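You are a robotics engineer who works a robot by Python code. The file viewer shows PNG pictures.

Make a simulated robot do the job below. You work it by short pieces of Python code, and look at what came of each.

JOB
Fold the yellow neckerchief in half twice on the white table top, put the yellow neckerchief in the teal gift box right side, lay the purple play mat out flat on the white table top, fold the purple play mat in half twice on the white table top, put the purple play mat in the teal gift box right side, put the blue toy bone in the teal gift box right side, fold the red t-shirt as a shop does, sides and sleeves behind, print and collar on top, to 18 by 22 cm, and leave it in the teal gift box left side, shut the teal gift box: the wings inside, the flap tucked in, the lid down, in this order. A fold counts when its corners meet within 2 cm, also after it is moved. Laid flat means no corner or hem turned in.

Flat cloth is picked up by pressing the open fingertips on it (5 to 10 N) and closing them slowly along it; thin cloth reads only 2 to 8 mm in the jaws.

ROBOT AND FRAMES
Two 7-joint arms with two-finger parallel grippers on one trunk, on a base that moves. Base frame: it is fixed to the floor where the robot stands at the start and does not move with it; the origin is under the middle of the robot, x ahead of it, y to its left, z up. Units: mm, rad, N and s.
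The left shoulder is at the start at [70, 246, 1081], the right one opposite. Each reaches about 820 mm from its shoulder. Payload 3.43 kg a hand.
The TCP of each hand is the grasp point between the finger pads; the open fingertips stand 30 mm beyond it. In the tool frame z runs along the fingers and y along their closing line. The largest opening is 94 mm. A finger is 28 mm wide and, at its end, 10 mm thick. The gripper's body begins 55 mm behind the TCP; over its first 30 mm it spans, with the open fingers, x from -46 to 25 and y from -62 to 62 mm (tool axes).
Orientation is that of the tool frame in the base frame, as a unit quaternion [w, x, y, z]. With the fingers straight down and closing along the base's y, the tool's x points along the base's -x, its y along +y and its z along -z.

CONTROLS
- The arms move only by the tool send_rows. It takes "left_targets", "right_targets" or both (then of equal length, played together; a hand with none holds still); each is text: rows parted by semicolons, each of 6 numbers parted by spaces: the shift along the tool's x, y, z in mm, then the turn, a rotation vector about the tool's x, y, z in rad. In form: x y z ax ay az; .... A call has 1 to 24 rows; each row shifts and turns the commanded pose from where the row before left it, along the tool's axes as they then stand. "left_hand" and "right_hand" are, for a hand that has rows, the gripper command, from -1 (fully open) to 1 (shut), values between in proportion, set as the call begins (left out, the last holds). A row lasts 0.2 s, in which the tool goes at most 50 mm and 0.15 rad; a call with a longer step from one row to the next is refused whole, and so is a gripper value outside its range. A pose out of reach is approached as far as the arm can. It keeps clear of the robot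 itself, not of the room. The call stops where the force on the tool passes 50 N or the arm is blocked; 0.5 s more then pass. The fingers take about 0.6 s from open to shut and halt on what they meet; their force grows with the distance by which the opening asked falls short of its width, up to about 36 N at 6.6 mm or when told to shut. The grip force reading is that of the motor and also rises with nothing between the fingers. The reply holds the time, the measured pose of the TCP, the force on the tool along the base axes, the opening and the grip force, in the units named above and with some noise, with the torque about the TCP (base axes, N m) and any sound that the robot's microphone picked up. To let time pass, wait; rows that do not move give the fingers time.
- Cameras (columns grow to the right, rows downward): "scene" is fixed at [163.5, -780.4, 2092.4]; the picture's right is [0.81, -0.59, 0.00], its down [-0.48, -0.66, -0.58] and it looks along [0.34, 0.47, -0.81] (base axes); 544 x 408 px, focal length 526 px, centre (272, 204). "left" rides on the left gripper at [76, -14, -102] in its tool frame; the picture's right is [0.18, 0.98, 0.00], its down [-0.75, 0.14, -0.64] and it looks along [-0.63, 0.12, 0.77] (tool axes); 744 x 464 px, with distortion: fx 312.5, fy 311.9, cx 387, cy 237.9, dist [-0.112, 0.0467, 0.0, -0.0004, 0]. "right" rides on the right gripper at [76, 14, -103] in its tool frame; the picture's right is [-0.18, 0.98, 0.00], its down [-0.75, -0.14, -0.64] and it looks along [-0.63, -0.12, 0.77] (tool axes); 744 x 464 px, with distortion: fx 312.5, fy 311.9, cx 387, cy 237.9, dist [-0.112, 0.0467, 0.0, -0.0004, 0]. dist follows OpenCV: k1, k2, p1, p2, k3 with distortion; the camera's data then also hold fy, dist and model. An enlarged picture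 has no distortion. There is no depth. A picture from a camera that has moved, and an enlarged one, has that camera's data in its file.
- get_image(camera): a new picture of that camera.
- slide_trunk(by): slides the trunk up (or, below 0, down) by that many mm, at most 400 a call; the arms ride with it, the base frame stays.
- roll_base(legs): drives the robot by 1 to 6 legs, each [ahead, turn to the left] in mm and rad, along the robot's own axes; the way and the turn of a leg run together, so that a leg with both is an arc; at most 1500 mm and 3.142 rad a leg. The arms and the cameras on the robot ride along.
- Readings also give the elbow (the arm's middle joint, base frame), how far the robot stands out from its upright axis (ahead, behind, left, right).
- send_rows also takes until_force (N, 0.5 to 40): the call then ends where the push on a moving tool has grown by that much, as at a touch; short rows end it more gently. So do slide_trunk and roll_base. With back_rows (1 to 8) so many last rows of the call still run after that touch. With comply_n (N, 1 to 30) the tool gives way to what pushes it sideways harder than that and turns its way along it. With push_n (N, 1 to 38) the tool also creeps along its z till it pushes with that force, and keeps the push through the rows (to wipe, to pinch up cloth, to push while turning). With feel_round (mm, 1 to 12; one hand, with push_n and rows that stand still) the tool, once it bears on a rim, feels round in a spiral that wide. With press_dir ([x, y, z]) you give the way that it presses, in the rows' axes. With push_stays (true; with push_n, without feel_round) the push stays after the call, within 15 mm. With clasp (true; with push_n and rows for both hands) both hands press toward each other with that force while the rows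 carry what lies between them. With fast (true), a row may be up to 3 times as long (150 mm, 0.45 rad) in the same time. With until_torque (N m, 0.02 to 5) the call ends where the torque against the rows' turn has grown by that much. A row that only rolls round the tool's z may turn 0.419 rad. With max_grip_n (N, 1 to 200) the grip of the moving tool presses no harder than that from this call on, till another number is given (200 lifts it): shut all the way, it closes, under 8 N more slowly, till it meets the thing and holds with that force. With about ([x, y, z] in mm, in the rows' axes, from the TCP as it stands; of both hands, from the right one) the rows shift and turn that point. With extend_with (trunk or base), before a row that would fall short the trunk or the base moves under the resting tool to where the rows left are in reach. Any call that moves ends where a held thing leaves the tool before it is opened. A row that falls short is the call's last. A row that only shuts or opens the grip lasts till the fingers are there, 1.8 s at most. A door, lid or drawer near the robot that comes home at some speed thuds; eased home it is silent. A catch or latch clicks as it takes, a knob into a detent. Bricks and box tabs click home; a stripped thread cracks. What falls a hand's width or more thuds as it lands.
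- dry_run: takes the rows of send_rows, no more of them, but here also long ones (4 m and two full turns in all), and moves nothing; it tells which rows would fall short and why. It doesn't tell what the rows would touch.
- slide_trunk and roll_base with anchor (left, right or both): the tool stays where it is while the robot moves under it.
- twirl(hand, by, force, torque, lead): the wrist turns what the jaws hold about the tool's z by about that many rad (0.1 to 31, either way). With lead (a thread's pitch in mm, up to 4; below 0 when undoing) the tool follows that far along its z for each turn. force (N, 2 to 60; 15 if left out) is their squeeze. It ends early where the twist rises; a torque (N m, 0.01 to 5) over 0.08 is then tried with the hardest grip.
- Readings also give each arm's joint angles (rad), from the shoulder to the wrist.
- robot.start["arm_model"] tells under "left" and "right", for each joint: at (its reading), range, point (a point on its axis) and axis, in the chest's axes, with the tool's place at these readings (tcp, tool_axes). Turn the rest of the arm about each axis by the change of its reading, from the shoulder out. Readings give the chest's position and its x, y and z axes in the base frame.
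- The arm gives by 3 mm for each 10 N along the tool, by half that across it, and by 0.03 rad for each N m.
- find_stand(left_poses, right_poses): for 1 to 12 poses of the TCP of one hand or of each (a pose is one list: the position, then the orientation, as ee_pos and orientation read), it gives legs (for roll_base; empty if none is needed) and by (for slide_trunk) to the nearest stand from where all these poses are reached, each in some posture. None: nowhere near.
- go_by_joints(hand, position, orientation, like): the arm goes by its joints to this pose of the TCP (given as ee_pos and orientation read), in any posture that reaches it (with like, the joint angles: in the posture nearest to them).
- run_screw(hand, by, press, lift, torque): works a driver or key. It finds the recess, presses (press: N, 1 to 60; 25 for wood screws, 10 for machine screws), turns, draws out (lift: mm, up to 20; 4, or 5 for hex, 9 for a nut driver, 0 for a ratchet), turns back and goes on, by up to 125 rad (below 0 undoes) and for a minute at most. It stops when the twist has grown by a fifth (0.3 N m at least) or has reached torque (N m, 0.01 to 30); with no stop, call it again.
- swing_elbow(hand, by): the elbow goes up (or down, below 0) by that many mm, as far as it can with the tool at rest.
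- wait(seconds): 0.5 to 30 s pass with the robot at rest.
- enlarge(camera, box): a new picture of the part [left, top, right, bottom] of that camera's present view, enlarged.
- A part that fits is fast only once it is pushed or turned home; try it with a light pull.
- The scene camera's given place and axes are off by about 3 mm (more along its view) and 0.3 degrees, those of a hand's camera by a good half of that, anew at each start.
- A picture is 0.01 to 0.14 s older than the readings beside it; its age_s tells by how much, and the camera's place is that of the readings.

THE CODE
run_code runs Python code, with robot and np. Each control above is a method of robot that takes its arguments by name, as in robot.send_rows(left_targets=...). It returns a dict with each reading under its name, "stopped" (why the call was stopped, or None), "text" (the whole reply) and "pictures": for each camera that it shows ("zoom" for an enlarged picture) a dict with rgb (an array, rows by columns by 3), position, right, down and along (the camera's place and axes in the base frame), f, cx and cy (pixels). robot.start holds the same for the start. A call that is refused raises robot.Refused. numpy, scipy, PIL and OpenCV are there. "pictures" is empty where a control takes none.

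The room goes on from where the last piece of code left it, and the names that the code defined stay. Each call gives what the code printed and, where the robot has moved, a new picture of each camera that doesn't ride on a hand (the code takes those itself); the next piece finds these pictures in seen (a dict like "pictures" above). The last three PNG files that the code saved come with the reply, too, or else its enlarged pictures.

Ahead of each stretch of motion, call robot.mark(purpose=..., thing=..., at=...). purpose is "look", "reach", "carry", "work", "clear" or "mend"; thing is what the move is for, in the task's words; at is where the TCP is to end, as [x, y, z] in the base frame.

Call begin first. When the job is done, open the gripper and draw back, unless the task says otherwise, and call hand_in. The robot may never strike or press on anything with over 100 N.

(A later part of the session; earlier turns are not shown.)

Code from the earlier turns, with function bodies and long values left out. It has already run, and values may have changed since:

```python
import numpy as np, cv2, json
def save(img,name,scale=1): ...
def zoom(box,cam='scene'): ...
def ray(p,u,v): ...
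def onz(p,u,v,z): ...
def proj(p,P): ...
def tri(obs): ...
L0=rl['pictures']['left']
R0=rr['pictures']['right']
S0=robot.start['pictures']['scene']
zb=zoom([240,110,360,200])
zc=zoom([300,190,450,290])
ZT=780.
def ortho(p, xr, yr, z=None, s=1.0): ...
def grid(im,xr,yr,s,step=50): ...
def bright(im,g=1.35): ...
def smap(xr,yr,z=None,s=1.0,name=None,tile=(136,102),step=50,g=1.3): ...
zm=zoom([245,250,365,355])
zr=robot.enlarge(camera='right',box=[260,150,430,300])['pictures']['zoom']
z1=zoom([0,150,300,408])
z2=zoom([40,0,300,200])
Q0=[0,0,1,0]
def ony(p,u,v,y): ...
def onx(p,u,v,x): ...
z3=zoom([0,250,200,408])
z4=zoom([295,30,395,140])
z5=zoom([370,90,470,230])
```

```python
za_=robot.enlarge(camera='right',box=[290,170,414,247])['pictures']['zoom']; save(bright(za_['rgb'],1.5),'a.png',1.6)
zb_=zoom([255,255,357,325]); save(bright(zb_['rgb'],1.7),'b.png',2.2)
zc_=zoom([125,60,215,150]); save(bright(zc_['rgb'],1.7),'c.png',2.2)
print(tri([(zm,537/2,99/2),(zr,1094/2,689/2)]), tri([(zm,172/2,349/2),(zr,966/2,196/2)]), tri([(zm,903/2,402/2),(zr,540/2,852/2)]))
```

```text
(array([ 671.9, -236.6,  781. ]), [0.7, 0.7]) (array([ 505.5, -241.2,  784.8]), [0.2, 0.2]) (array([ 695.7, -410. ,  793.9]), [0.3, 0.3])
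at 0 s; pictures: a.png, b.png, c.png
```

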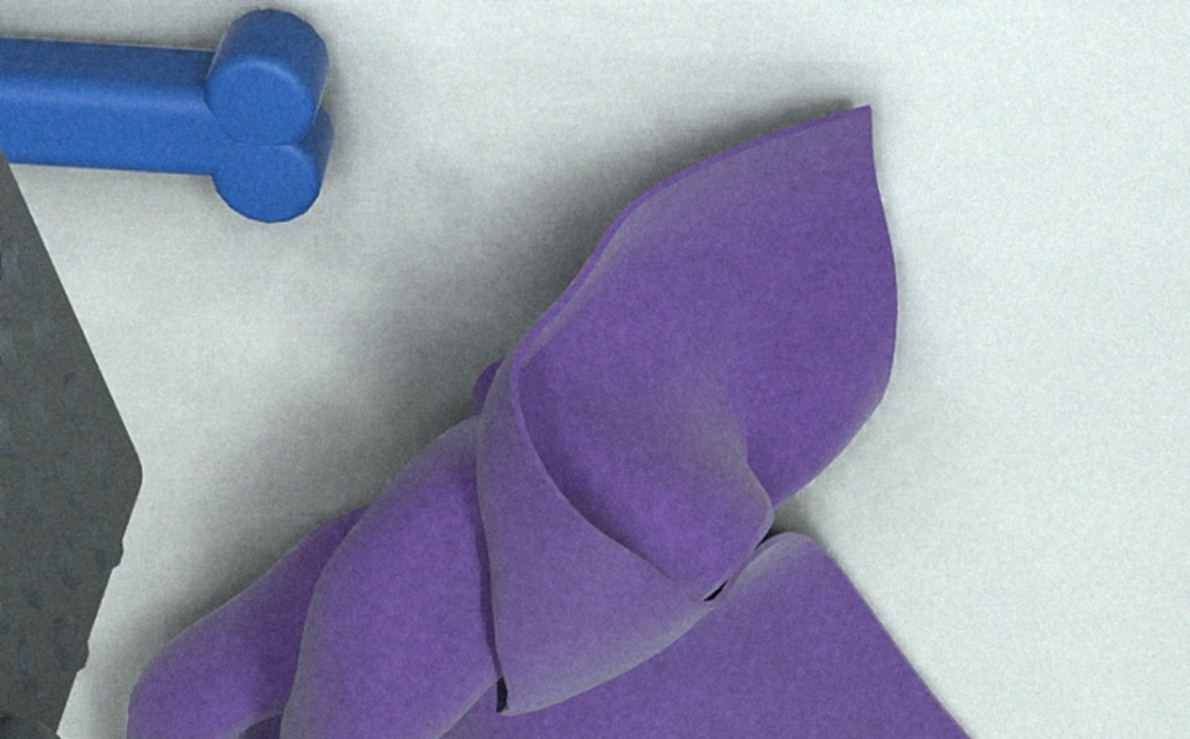

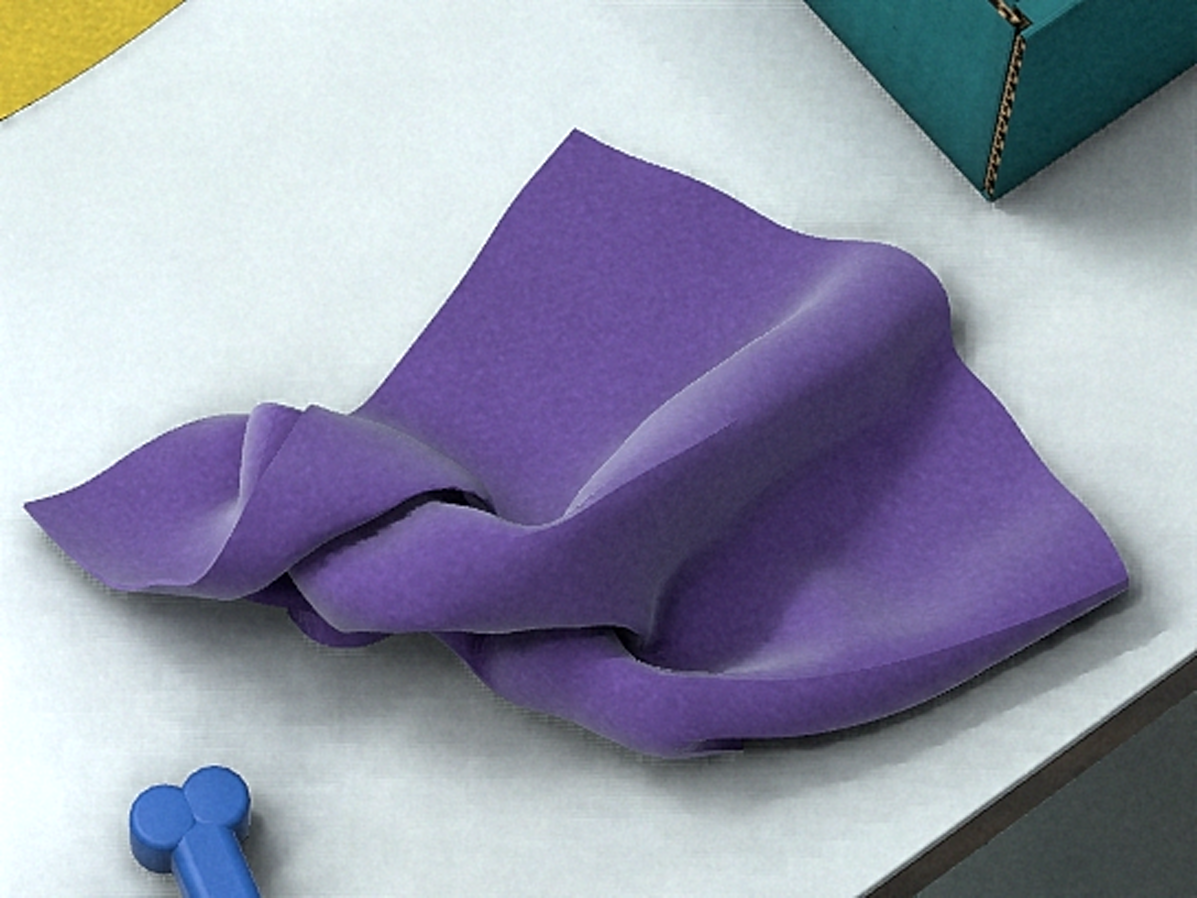

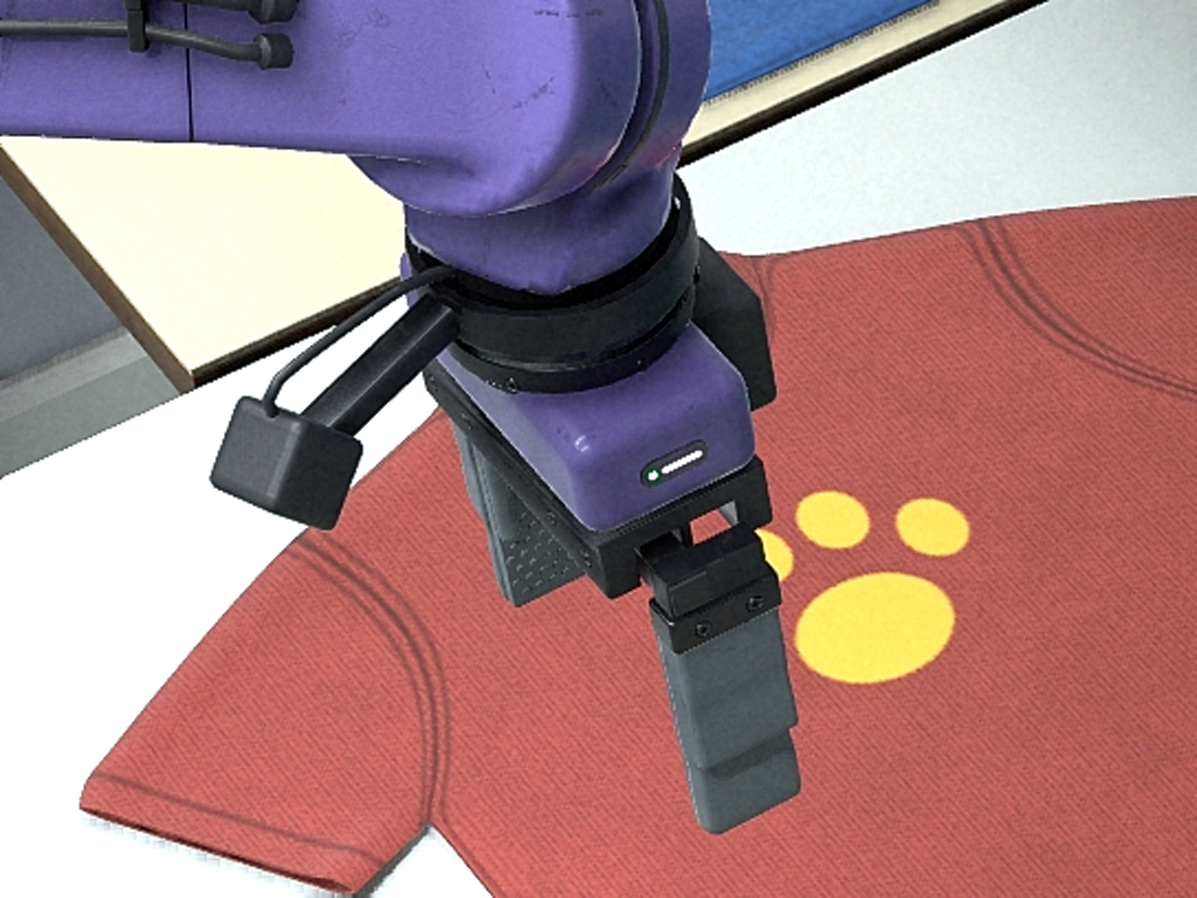

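```python
from scipy.spatial.transform import Rotation as Rot, Slerp
RD=np.diag([-1.,1,-1])
def q2R(q): return Rot.from_quat([q[1],q[2],q[3],q[0]]).as_matrix()
def R2q(R):
    q=Rot.from_matrix(R).as_quat(); return [float(q[3]),float(q[0]),float(q[1]),float(q[2])]
def rz(a): return Rot.from_euler('z',a,degrees=True).as_matrix()
def rv(ax,a):
    ax=np.array(ax,float); return Rot.from_rotvec(ax/np.linalg.norm(ax)*np.radians(a)).as_matrix()
def ori(yaw=0,point=None,tilt=0):
    """fingers down, turned by yaw about z; then fingers tipped by tilt deg toward horizontal direction point (x,y)"""
    R=rz(yaw)@RD
    if tilt:
        d=np.array([point[0],point[1],0.]); R=rv(np.cross([0,0,-1],d),tilt)@R
    return R
H=('left','right'); last=robot.start; cmd={}; GAP={'left':94.,'right':94.}
def meas(h,r=None):
    r=r or last; return np.array(r[h+'_ee_pos'],float),q2R(r[h+'_orientation'])
def sync(hs=H):
    for h in hs: cmd[h]=meas(h)
sync()
def tip(h):
    p,R=meas(h); return p+30*R[:,2]
def T(tp,R): return (np.array(tp,float)-30*R[:,2],R)   # pose from the fingertip point
def g2c(gap): return float(np.clip(1-2*gap/94.,-1,1))
def st(r=None,hs=H):
    r=r or last
    print('t',r['t'],'stopped',r['stopped'],'base',r.get('robot x, y, heading'))
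    for h in hs:
        p,R=meas(h,r)
        print(' ',h,'tip',p+30*R[:,2],'z',np.round(R[:,2],2).tolist(),'F',r[h+'_wrist_force'],'gap',r[h+'_finger_gap'],'gf',r[h+'_finger_force'],'dcmd',cmd[h][0]-p,'elb',r[h+'_elbow'])
    for k in r:
        if 'sound' in k or 'heard' in k: print(k,r[k])
def rows_of(start,poses):
    p,R=start; out=[]
    for q,S in poses:
        d=R.T@(q-p); a=Rot.from_matrix(R.T@S).as_rotvec()
        out.append('%.2f %.2f %.2f %.5f %.5f %.5f'%(*d,*a)); p,R=q,S
    return out
def plan(wps,v=200.,w=0.6,rnd=0.35,ease=True,start=None):
    """wps: {hand:[(p,R),..]} same number of way points; v mm/s, w rad/s"""
    hs=list(wps); W={h:[(start or cmd)[h]]+list(wps[h]) for h in hs}; n=len(W[hs[0]])-1
    vs=np.broadcast_to(v,(n,))
    dur=[max(max(np.linalg.norm(W[h][i+1][0]-W[h][i][0])/vs[i],Rot.from_matrix(W[h][i][1].T@W[h][i+1][1]).magnitude()/w,1e-3) for h in hs) for i in range(n)]
    tk=np.r_[0,np.cumsum(dur)]; Tt=tk[-1]
    def lin(h,t):
        t=min(max(t,0),Tt); i=min(np.searchsorted(tk,t,side='right')-1,n-1); f=(t-tk[i])/dur[i]
        p=W[h][i][0]*(1-f)+W[h][i+1][0]*f
        return p,W[h][i][1]@Rot.from_rotvec(f*Rot.from_matrix(W[h][i][1].T@W[h][i+1][1]).as_rotvec()).as_matrix()
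    def at(h,t):
        for i in range(1,n):
            b=rnd*min(dur[i-1],dur[i])
            if b>0 and abs(t-tk[i])<b:
                f=(t-tk[i]+b)/(2*b); A=lin(h,tk[i]-b); B=W[h][i]; C=lin(h,tk[i]+b)
                p=(1-f)**2*A[0]+2*f*(1-f)*B[0]+f*f*C[0]
                ra=Rot.from_matrix(B[1].T@A[1]).as_rotvec(); rc=Rot.from_matrix(B[1].T@C[1]).as_rotvec()
                return p,B[1]@Rot.from_rotvec((1-f)**2*ra+f*f*rc).as_matrix()
        return lin(h,t)
    N=max(1,int(np.ceil(Tt/0.2+(1 if ease else 0)-1e-6)))
    wt=np.ones(N)
    if ease and N>=3: wt[0]=wt[-1]=0.5
    ts=np.cumsum(wt)/wt.sum()*Tt
    return {h:[at(h,t) for t in ts] for h in hs}
def play(P,grip=None,quiet=False,**kw):
    global last
    hs=list(P); n=len(P[hs[0]]); i=0
    while i<n:
        m=n-i if n-i<=24 else (24 if n-i>30 else (n-i)//2)
        a={h+'_targets':'; '.join(rows_of(cmd[h],P[h][i:i+m])) for h in hs}
        if grip and i==0:
            for h,gp in grip.items(): a[h+'_hand']=g2c(gp); GAP[h]=gp
        last=robot.send_rows(**a,**kw)
        if last['stopped'] or 'push_n' in kw or 'comply_n' in kw: sync(hs)
        else:
            for h in hs: cmd[h]=P[h][i+m-1]
        if last['stopped']: break
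        i+=m
    if not quiet: st(hs=hs)
    return last
def go(wps,grip=None,v=200.,w=0.6,rnd=0.35,ease=True,**kw): return play(plan(wps,v,w,rnd,ease),grip,**kw)
def dry(wps,v=240.,w=0.7):
    P={h:list(wps[h]) for h in wps}
    a={h+'_targets':'; '.join(rows_of(cmd[h],P[h])) for h in P}
    r=robot.dry_run(**a); print(r['text']); return r
def hold(hs,n=2,grip=None,**kw): return play({h:[cmd[h]]*n for h in hs},grip,**kw)
def mark(purpose,thing,at): robot.mark(purpose=purpose,thing=thing,at=[float(round(x,1)) for x in at])
def drive(legs,**kw):
    global last
    last=robot.roll_base(legs=legs,**kw); sync(); st(); return last
def cam(h,name=None,sc=1.5,g=1.3):
    p=robot.get_image(camera=h)['pictures'][h]
    if name: save(bright(p['rgb'],g),name,sc)
    return p
def zs(box,name,camn='scene',sc=2,g=1.3):
    p=zoom(box,camn); save(bright(p['rgb'],g),name,sc); return p
def zat(P,half,name,sc=2,g=1.3):
    u,v=proj(S0,np.array(P,float)); hw=half; hh=half*0.75
    u=min(max(u,hw),544-hw); v=min(max(v,hh),408-hh)
    return zs([int(u-hw),int(v-hh),int(u+hw),int(v+hh)],name,sc=sc,g=g)
print('neckerchief corners', onz(R0,669/1.5,189/1.5,781),onz(R0,973/1.5,138/1.5,781),onz(R0,684/1.5,397/1.5,781),onz(L0,482/1.5,254/1.5,781),onz(L0,229/1.5,219/1.5,781))
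mark('reach','yellow neckerchief',[620,-207,1064])
drive([[250,0]])
print(last['text'])
M=smap((400,760),(-200,160),s=2.5,name='map.png')
```

```text
neckerchief corners [ 445.3 -145.6  781. ] [443.  103.9 781. ] [ 694.7 -144.9  781. ] [690.7 101.  781. ] [ 694.1 -146.1  781. ]
t 2.2 stopped None base [251.2, 3.2, -0.001]
  left tip [ 789.4  170.8 1062.8] z [-0.0, -0.0, -1.0] F [-0.2, 0.0, 0.6] gap 94.1 gf 0.2 dcmd [0. 0. 0.] elb [496.0, 336.0, 1295.0]
  right tip [ 621.2 -207.3 1033.4] z [0.0, 0.0, -1.0] F [0.0, -0.3, 0.3] gap 94.1 gf 0.1 dcmd [0. 0. 0.] elb [418.0, -475.0, 1232.0]
t: 2.2
left_ee_pos: [789.5, 170.8, 1092.8]
left_orientation: [-0.001, -0.001, 1.0, 0.0]
left_wrist_force: [-0.2, 0.0, 0.6]
left_moment: [-0.01, -0.04, 0.01]
left_finger_gap: 94.1
left_finger_force: 0.2
left_joint angles: [2.534, 0.38, 0.71, 1.403, -0.105, -1.768, 1.115]
left_elbow: [496.0, 336.0, 1295.0]
right_ee_pos: [621.2, -207.4, 1063.4]
right_orientation: [0.0, 0.0, 1.0, 0.001]
right_wrist_force: [0.0, -0.3, 0.3]
right_moment: [0.05, 0.0, 0.02]
right_finger_gap: 94.1
right_finger_force: 0.1
right_joint angles: [2.66, 0.991, 0.96, 2.162, -0.312, -1.927, 1.62]
right_elbow: [418.0, -475.0, 1232.0]
trunk travel left (down, up): [-661.0, 179.0]
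robot x, y, heading: [251.2, 3.2, -0.001]
stands out: [600.0, 270.0, 420.0, 550.0]
chest position: [251.0, -0.1, 1081.1]
chest axes: [[1.0, 0.0, -0.0013], [0.0, 1.0, 0.0001], [0.0013, -0.0001, 1.0]]
at 2 s; pictures: scene, map.png
```

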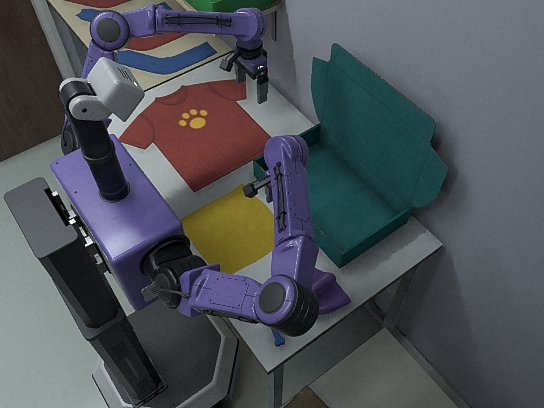

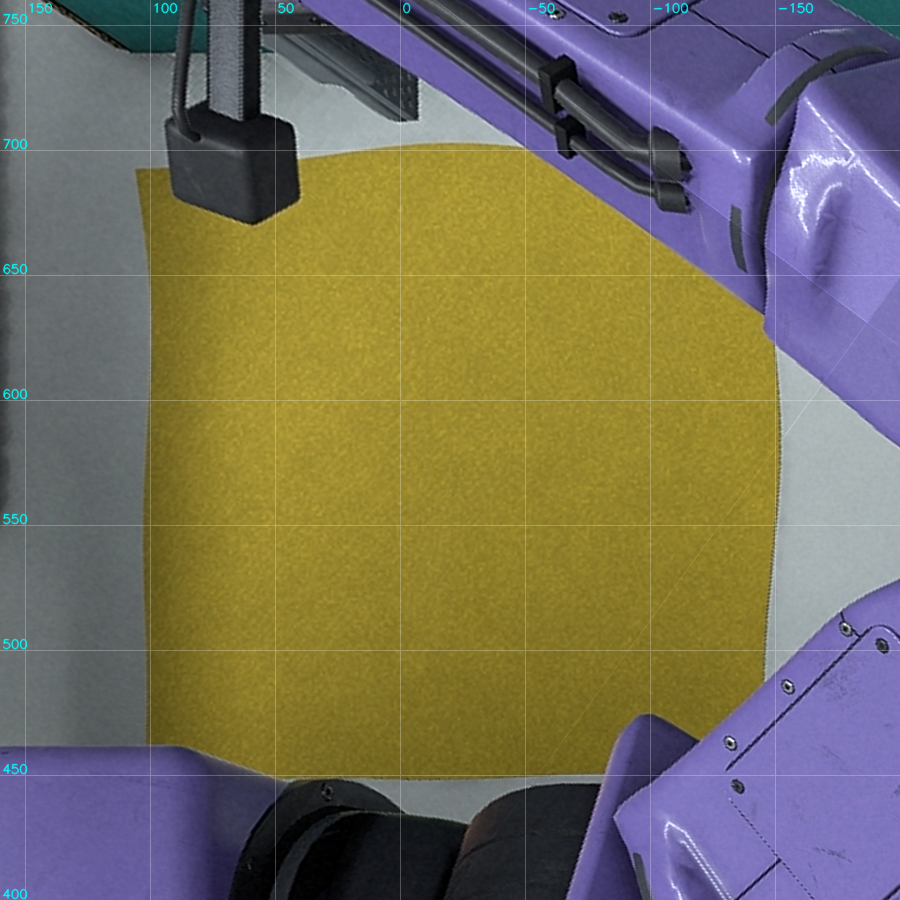

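```python
MS=smap((400,1040),(130,670),s=1.6,name='shirt0.png')
RL=ori(-90); RR=ori(90)
wp={'left':[T([600,80,900],ori(-70)),T([568,72,800],RL)],'right':[T([585,-135,900],ori(70)),T([570,-118,800],RR)]}
dry(wp)
```

```text
every row is in reach
at 2 s; pictures: scene, shirt0.png
```

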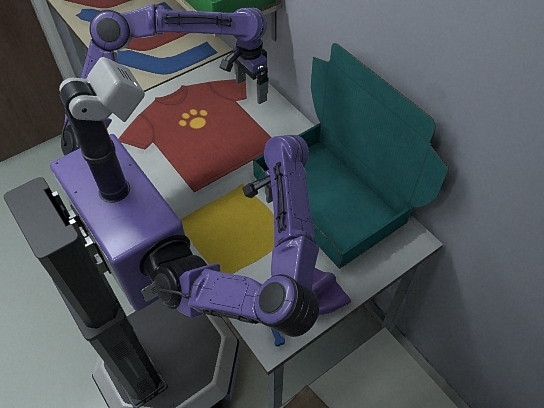

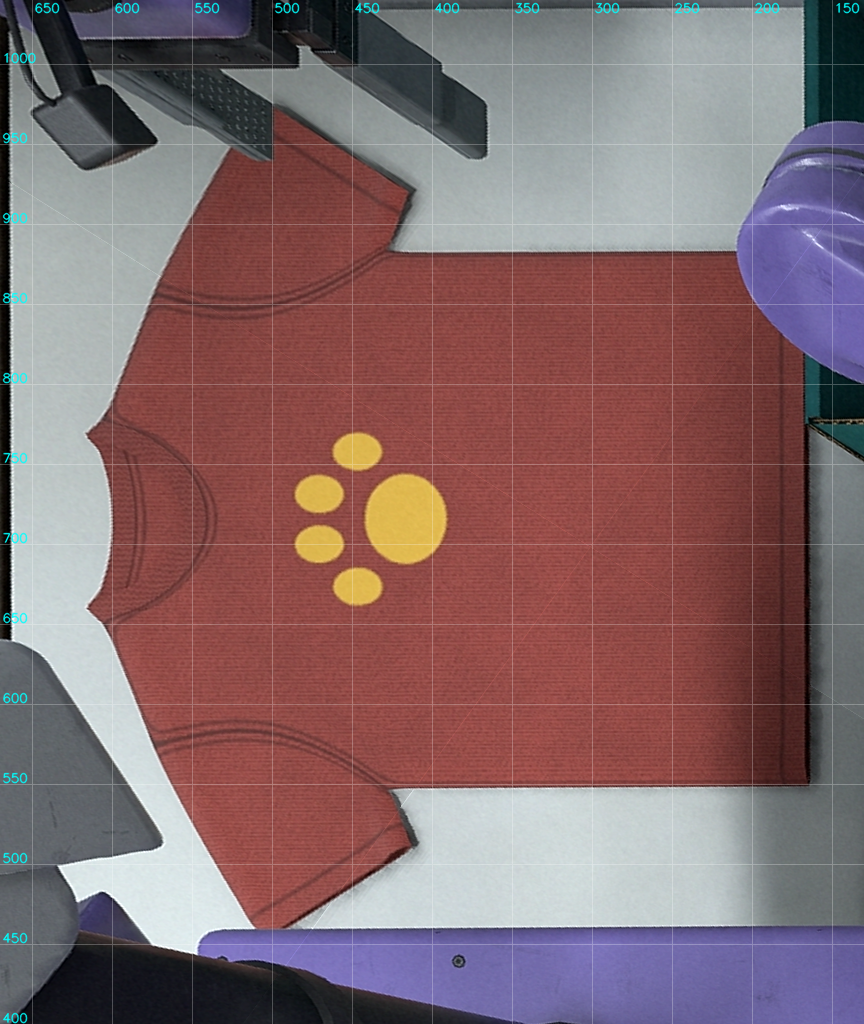

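```python
mark('reach','yellow neckerchief',[570,-118,812])
wp={'left':[T([600,80,900],ori(-70)),T([568,72,794],RL)],'right':[T([585,-135,900],ori(70)),T([570,-118,794],RR)]}
go(wp,grip={'left':44,'right':44},v=220,w=0.68)
pl=cam('left','l.png'); pr=cam('right','r.png')
```

```text
t 5.4 stopped None base [251.2, 3.2, -0.001]
  left tip [567.2  71.9 794.4] z [0.0, 0.0, -1.0] F [-0.2, 0.6, 1.2] gap 43.9 gf 0.0 dcmd [ 0.8  0.2 -0.4] elb [562.0, 347.0, 1206.0]
  right tip [ 569.1 -118.2  794.7] z [0.0, 0.0, -1.0] F [0.9, 0.0, -0.2] gap 44.4 gf 0.0 dcmd [ 1.   0.2 -0.7] elb [538.0, -434.0, 1124.0]
at 5 s; pictures: scene, l.png, r.png
```

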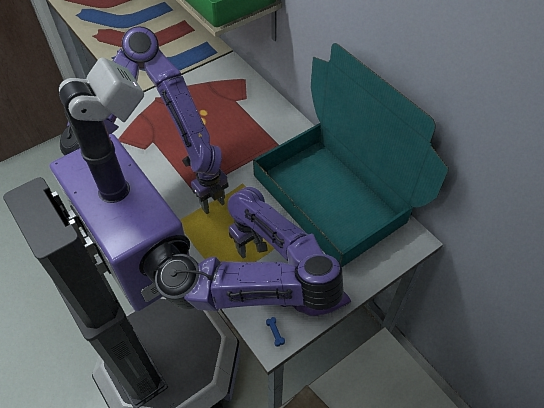

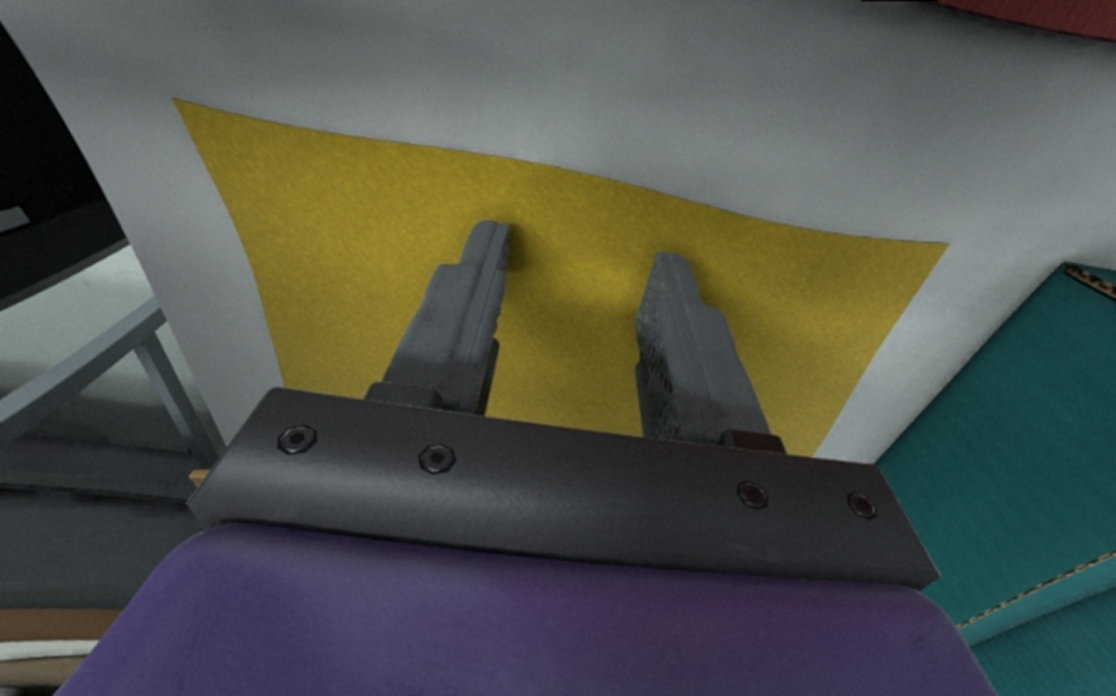

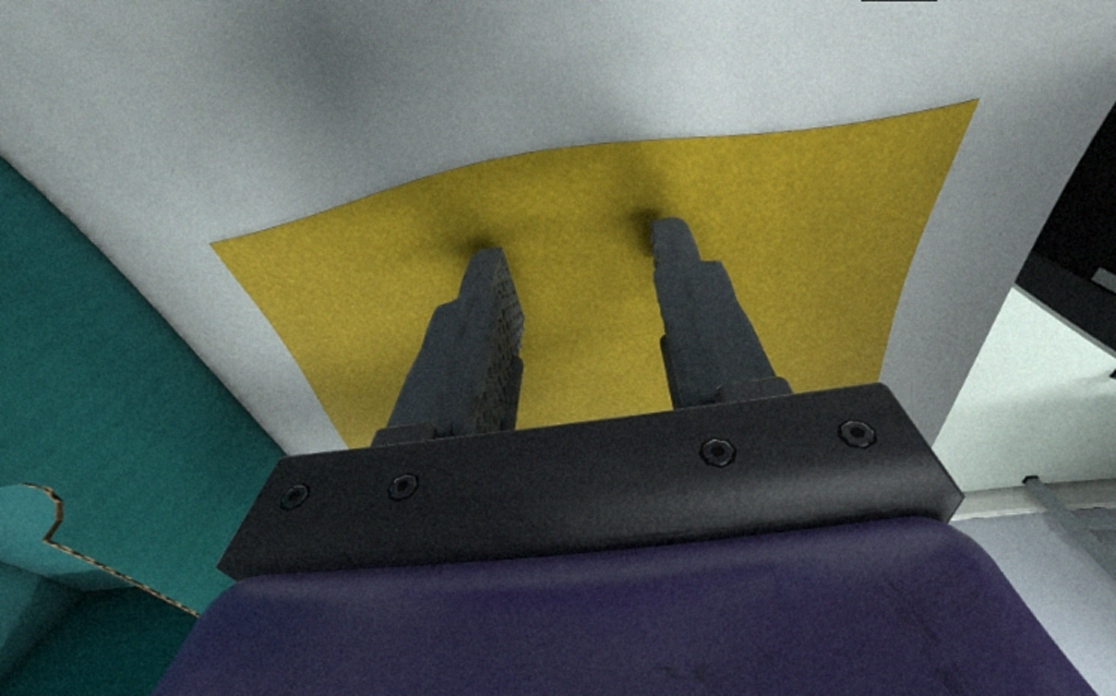

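```python
def oz(p,u,v,z=781,sc=1.5): return onz(p,(u+0.5)/sc-0.5,(v+0.5)/sc-0.5,z)
for z in (779,781,783):
    print(z,oz(pl,173,97,z),oz(pl,948,243,z),oz(pr,210,243,z),oz(pr,979,99,z))
print(tri([(pl,173/1.5,97/1.5),(R0,973/1.5,138/1.5)]),tri([(pl,948/1.5,243/1.5),(L0,482/1.5,254/1.5)]),tri([(pr,210/1.5,243/1.5),(L0,229/1.5,219/1.5)]))
def dz(h,d,n=1):
    p,R=cmd[h]; return [(p+np.array(d,float)*(i+1)/n,R) for i in range(n)]
play({h:dz(h,[0,0,-18],6) for h in H},until_force=4)
print(last['text'])
```

```text
779 [439.5 102.8 779. ] [695.  103.3 779. ] [ 700.4 -148.9  779. ] [ 443.2 -149.1  779. ]
781 [441.1 103.4 781. ] [693.  103.9 781. ] [ 698.5 -149.5  781. ] [ 444.7 -149.7  781. ]
783 [442.6 104.  783. ] [691.1 104.5 783. ] [ 696.5 -150.1  783. ] [ 446.2 -150.4  783. ]
(array([442.3, 103.4, 782.1]), [0.4, 0.4]) (array([690.2, 102.9, 783.3]), [1.8, 1.8]) (array([ 697.1, -148.7,  779.5]), [2.0, 2.0])
t 7.2 stopped stopped in row 6 (right hand): the force on the tool changed by as much as was asked; the commanded pose now lies on the row's line, as far along as the tool got base [251.2, 3.2, -0.001]
  left tip [567.4  71.7 781.3] z [0.0, 0.0, -1.0] F [-0.9, -0.7, 1.9] gap 43.9 gf 0.1 dcmd [0. 0. 0.] elb [567.0, 341.0, 1201.0]
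  right tip [ 569.2 -117.9  781.3] z [0.0, 0.0, -1.0] F [0.5, 0.3, 1.1] gap 44.4 gf 0.1 dcmd [0. 0. 0.] elb [541.0, -431.0, 1119.0]
t: 7.2
left_ee_pos: [567.4, 71.6, 811.3]
left_orientation: [-0.001, 0.708, 0.707, 0.001]
left_wrist_force: [-0.9, -0.7, 1.9]
left_moment: [0.13, -0.15, 0.01]
left_finger_gap: 43.9
left_finger_force: 0.1
left_joint angles: [2.091, 0.41, 0.876, 2.293, -1.182, -1.084, 0.4]
left_elbow: [567.0, 341.0, 1201.0]
right_ee_pos: [569.1, -117.9, 811.3]
right_orientation: [0.001, -0.707, 0.707, -0.001]
right_wrist_force: [0.5, 0.3, 1.1]
right_moment: [-0.04, 0.05, 0.01]
right_finger_gap: 44.4
right_finger_force: 0.1
right_joint angles: [1.805, 0.778, 1.073, 2.375, -1.279, -1.45, 0.424]
right_elbow: [541.0, -431.0, 1119.0]
left joints allow a turn about the tool's z of: [3.491, -3.665]
right joints allow a turn about the tool's z of: [2.618, -3.491]
trunk travel left (down, up): [-661.0, 179.0]
robot x, y, heading: [251.2, 3.2, -0.001]
stands out: [390.0, 270.0, 410.0, 500.0]
chest position: [249.7, -0.0, 1080.7]
chest axes: [[1.0, 0.0, 0.0001], [0.0, 1.0, 0.0], [-0.0001, 0.0, 1.0]]
stopped in row 6 (right hand): the force on the tool changed by as much as was asked; the commanded pose now lies on the row's line, as far along as the tool got
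at 7 s; pictures: scene
```

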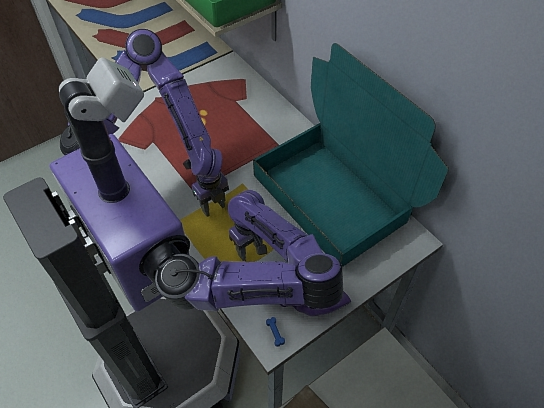

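```python
mark('work','yellow neckerchief',[570,-118,811])
hold(H,3,push_n=7)
hold(H,7,grip={'left':0,'right':0},push_n=7,max_grip_n=30)
pl=cam('left','l.png'); pr=cam('right','r.png')
```

```text
t 8.1 stopped None base [251.2, 3.2, -0.001]
  left tip [566.9  72.  781.1] z [0.0, 0.0, -1.0] F [0.1, 0.1, 6.8] gap 43.9 gf 0.0 dcmd [0. 0. 0.] elb [568.0, 341.0, 1201.0]
  right tip [ 569.2 -117.9  781.1] z [0.0, 0.0, -1.0] F [0.7, 0.0, 5.4] gap 44.4 gf 0.0 dcmd [0. 0. 0.] elb [542.0, -431.0, 1119.0]
t 11.1 stopped None base [251.2, 3.2, -0.001]
  left tip [567.   72.  781.2] z [0.01, 0.0, -1.0] F [-0.4, 0.4, 6.0] gap 1.9 gf 36.3 dcmd [0. 0. 0.] elb [567.0, 341.0, 1202.0]
  right tip [ 569.1 -117.6  781.1] z [0.0, -0.0, -1.0] F [0.3, -1.3, 8.4] gap 1.9 gf 36.0 dcmd [0. 0. 0.] elb [542.0, -430.0, 1120.0]
at 11 s; pictures: scene, l.png, r.png
```

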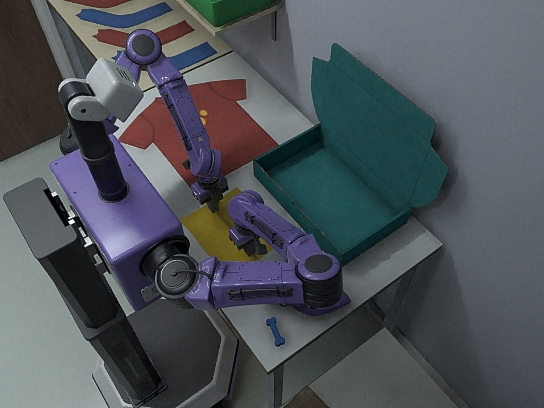

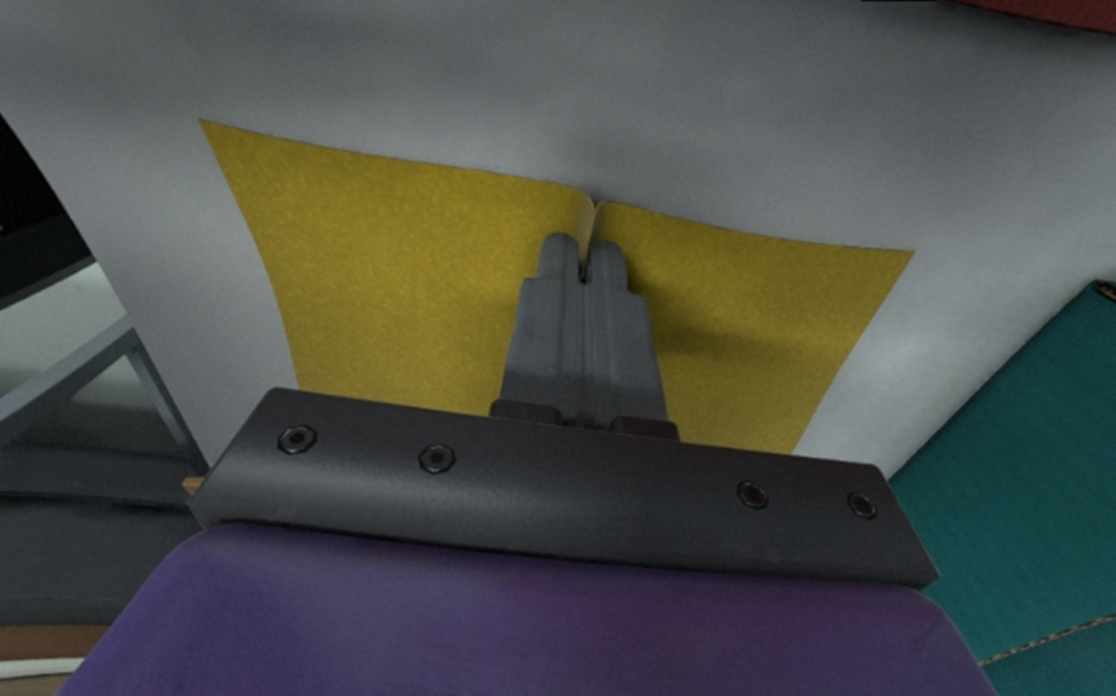

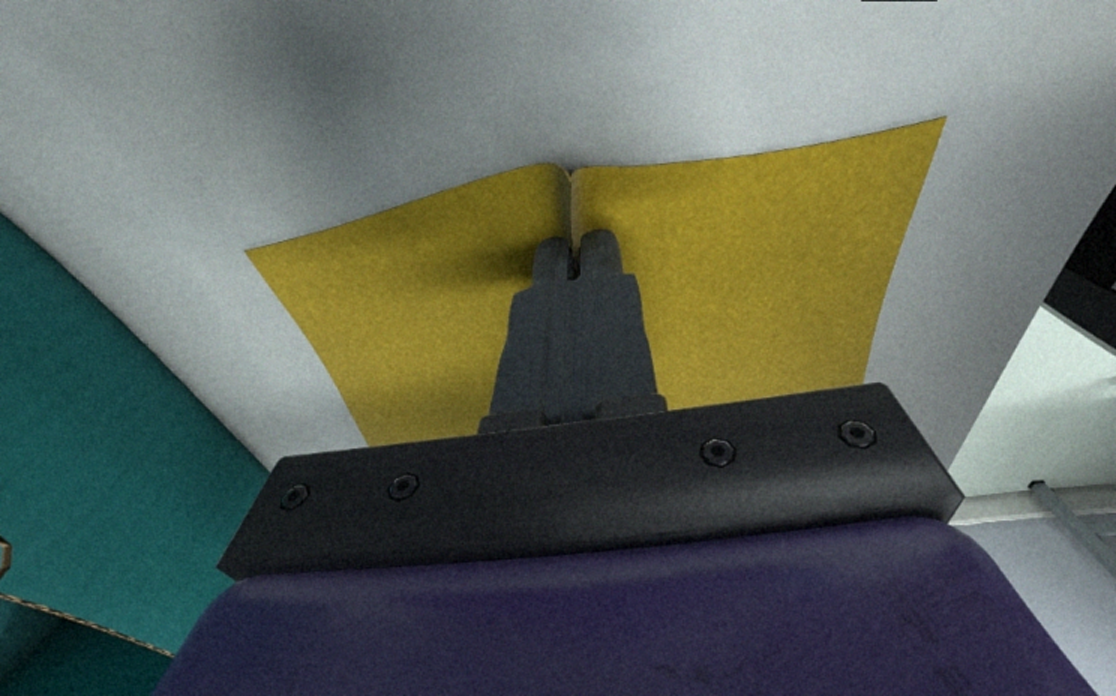

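```python
print(oz(pl,198,118),oz(pl,914,251),oz(pr,244,250),oz(pr,947,116))
mark('work','yellow neckerchief',[540,-119,932])
go({'left':[T([566,72.5,830],RL),T([540,73,902],RL)],'right':[T([568,-118.5,830],RR),T([540,-119,902],RR)]},v=120)
pl=cam('left','l.png'); pr=cam('right','r.png')
z=zat([560,-20,830],50,'a.png')
```

```text
[456.  103.3 781. ] [671.1 102.9 781. ] [ 675.7 -148.9  781. ] [ 461.9 -150.2  781. ]
t 13.0 stopped None base [251.2, 3.2, -0.001]
  left tip [540.4  72.6 900.4] z [-0.0, -0.01, -1.0] F [-0.3, -3.4, 0.4] gap 1.9 gf 35.9 dcmd [-0.4  0.2  1.6] elb [507.0, 377.0, 1261.0]
  right tip [ 539.4 -118.9  899.8] z [0.0, 0.0, -1.0] F [0.5, 3.5, 0.0] gap 1.9 gf 36.0 dcmd [ 0.6 -0.1  2.2] elb [503.0, -446.0, 1186.0]
at 14 s; pictures: scene, l.png, r.png, a.png
```

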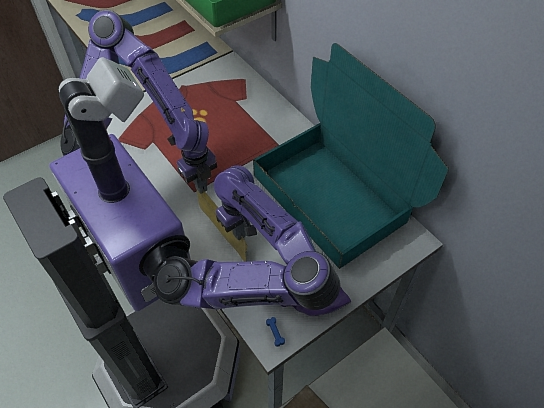

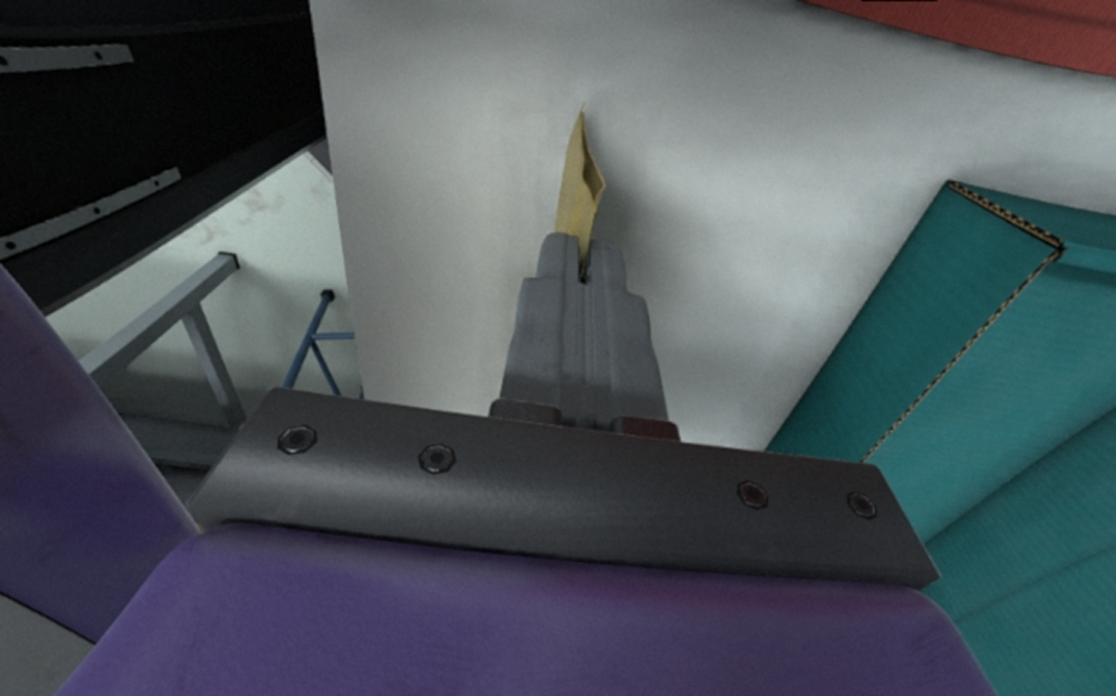

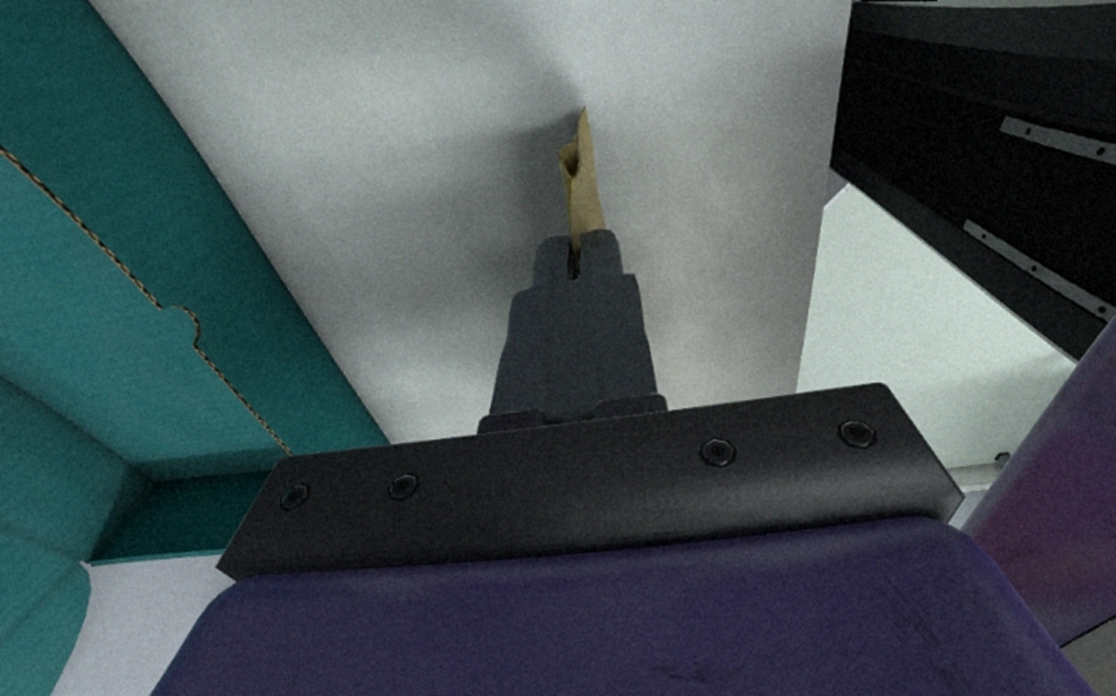

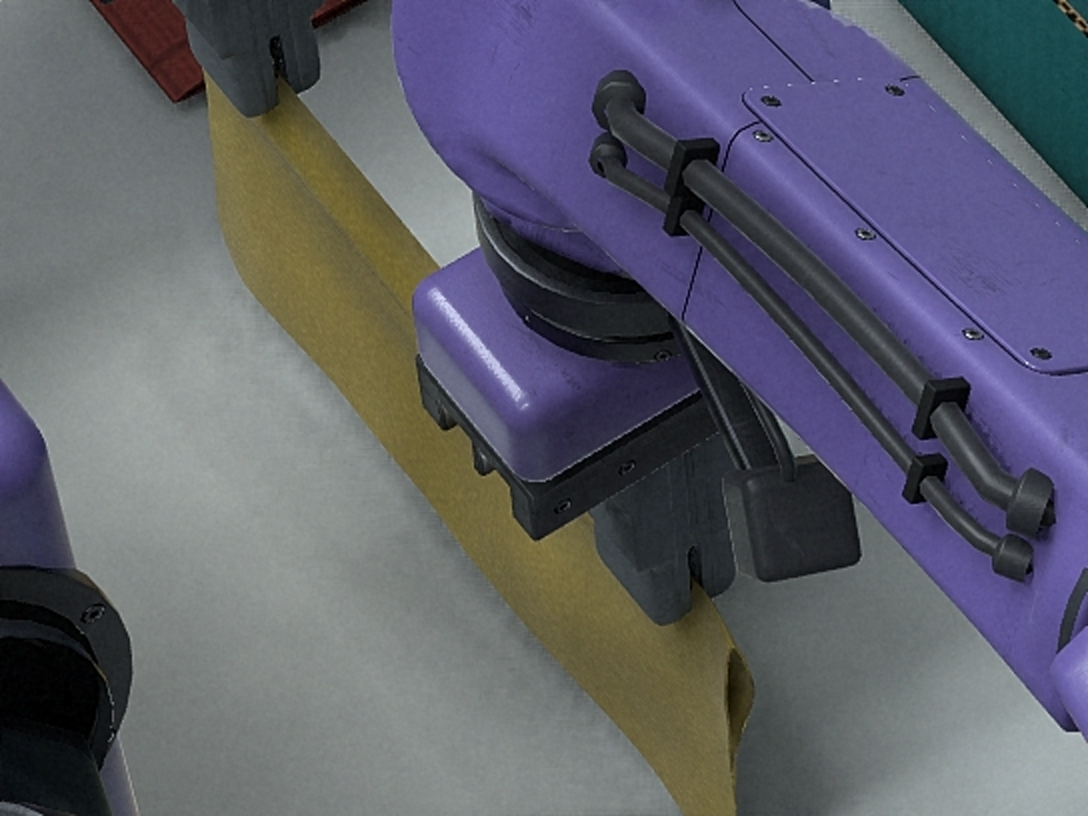

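```python
print(ony(pl,583/1.5,104/1.5,103),ony(pr,585/1.5,106/1.5,-149))
def both(x,z): return T([x,72.3,z],RL),T([x,-118.3,z],RR)
pts=[(562,895),(620,840),(664,790)]
mark('work','yellow neckerchief',[664,-118,820])
go({'left':[both(*p)[0] for p in pts],'right':[both(*p)[1] for p in pts]},v=110)
pl=cam('left','l.png'); pr=cam('right','r.png')
```

```text
[535.2 103.  792.7] [ 532.  -149.   793.8]
t 16.6 stopped None base [251.2, 3.2, -0.001]
  left tip [664.1  72.6 788.2] z [-0.0, -0.0, -1.0] F [-0.2, -2.1, 0.9] gap 1.9 gf 36.0 dcmd [-0.1 -0.4  1.8] elb [574.0, 346.0, 1182.0]
  right tip [ 663.5 -118.6  787.7] z [-0.0, 0.0, -1.0] F [1.0, 2.1, 0.8] gap 1.9 gf 35.7 dcmd [0.4 0.4 2.3] elb [553.0, -416.0, 1119.0]
at 17 s; pictures: scene, l.png, r.png
```

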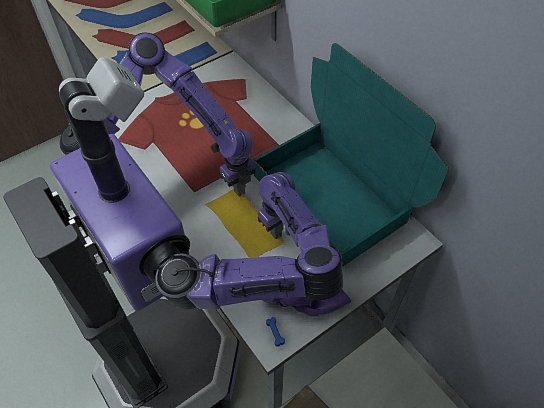

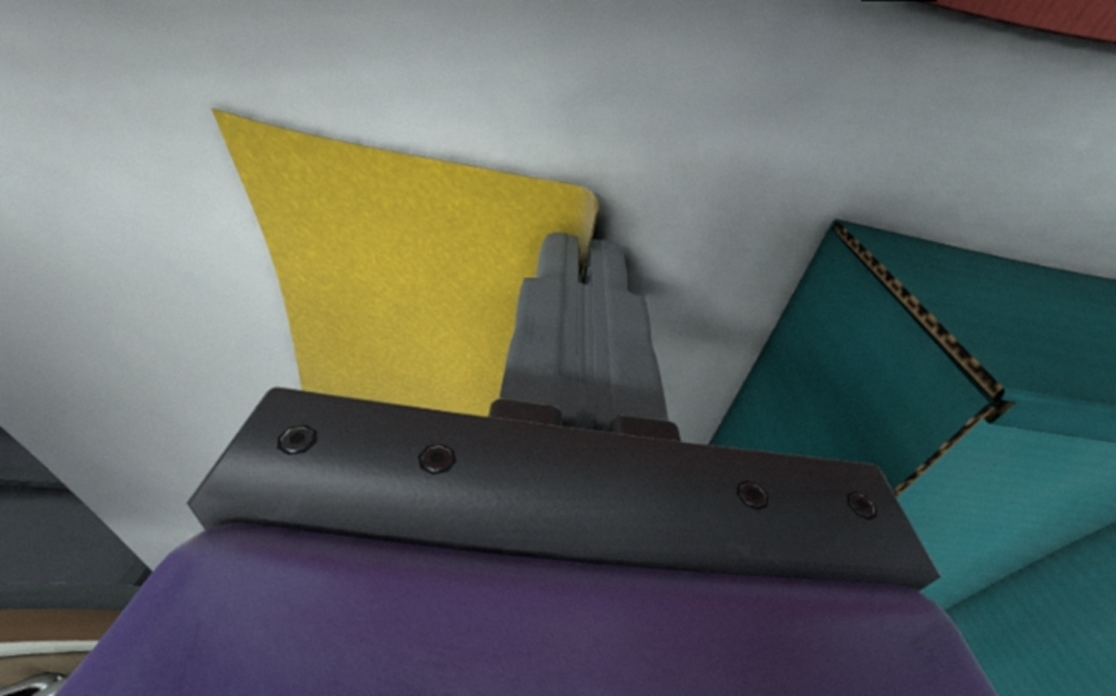

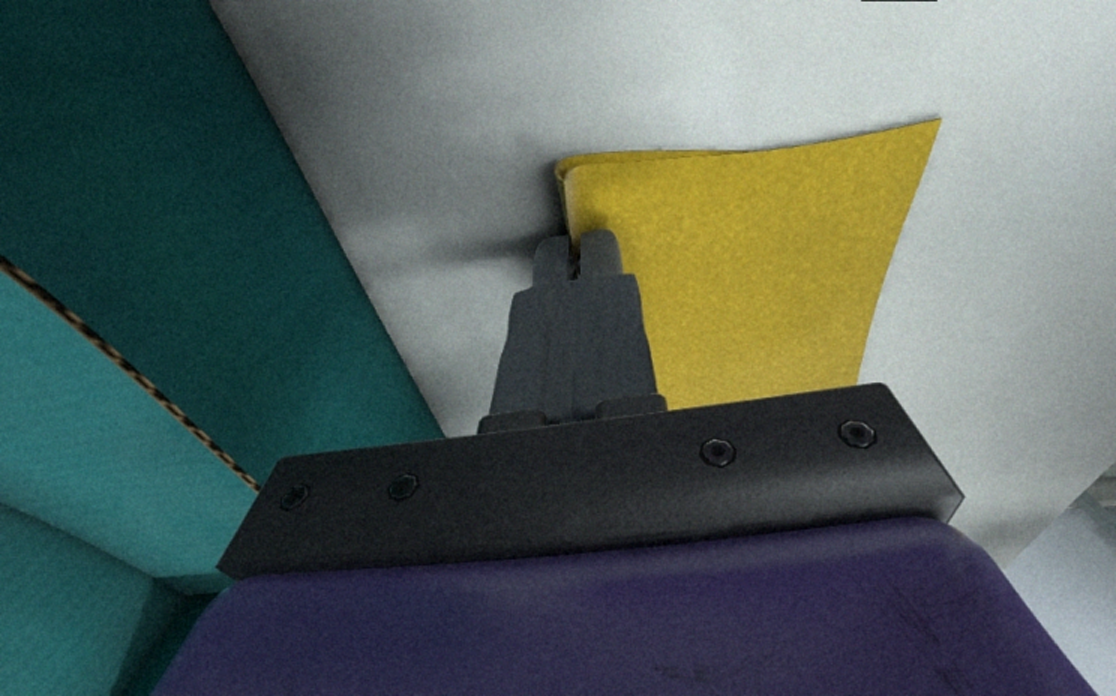

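```python
print(oz(pl,211,108,782),oz(pr,941,118,782))
mark('clear','yellow neckerchief',[672,-118,850])
go({'left':[T([668,72.3,790],RL)],'right':[T([668,-118.3,790],RR)]},grip={'left':40,'right':44},v=10,ease=False,quiet=True)
mark('reach','yellow neckerchief',[610,-22,860])
go({'left':[T([672,74,830],RL),T([640,190,900],ori(-80))],'right':[T([672,-116,830],RR),T([610,-22,830],ori(0))]},v=200,w=0.7)
pl=cam('left','l.png'); pr=cam('right','r.png')
M=smap((480,760),(-200,160),s=2.5,name='map.png')
```

```text
[552.8 104.9 782. ] [ 553.6 -148.8  782. ]
t 20.9 stopped None base [251.2, 3.2, -0.001]
  left tip [641.2 190.6 897.4] z [-0.0, -0.0, -1.0] F [0.3, -0.4, 0.7] gap 40.1 gf 0.0 dcmd [-1.3 -0.7  2.6] elb [466.0, 462.0, 1211.0]
  right tip [610.3 -22.7 826.8] z [-0.0, -0.0, -1.0] F [0.4, -0.1, 0.3] gap 44.4 gf 0.1 dcmd [-0.4  0.6  3.2] elb [572.0, -314.0, 1209.0]
at 21 s; pictures: scene, l.png, r.png, map.png
```

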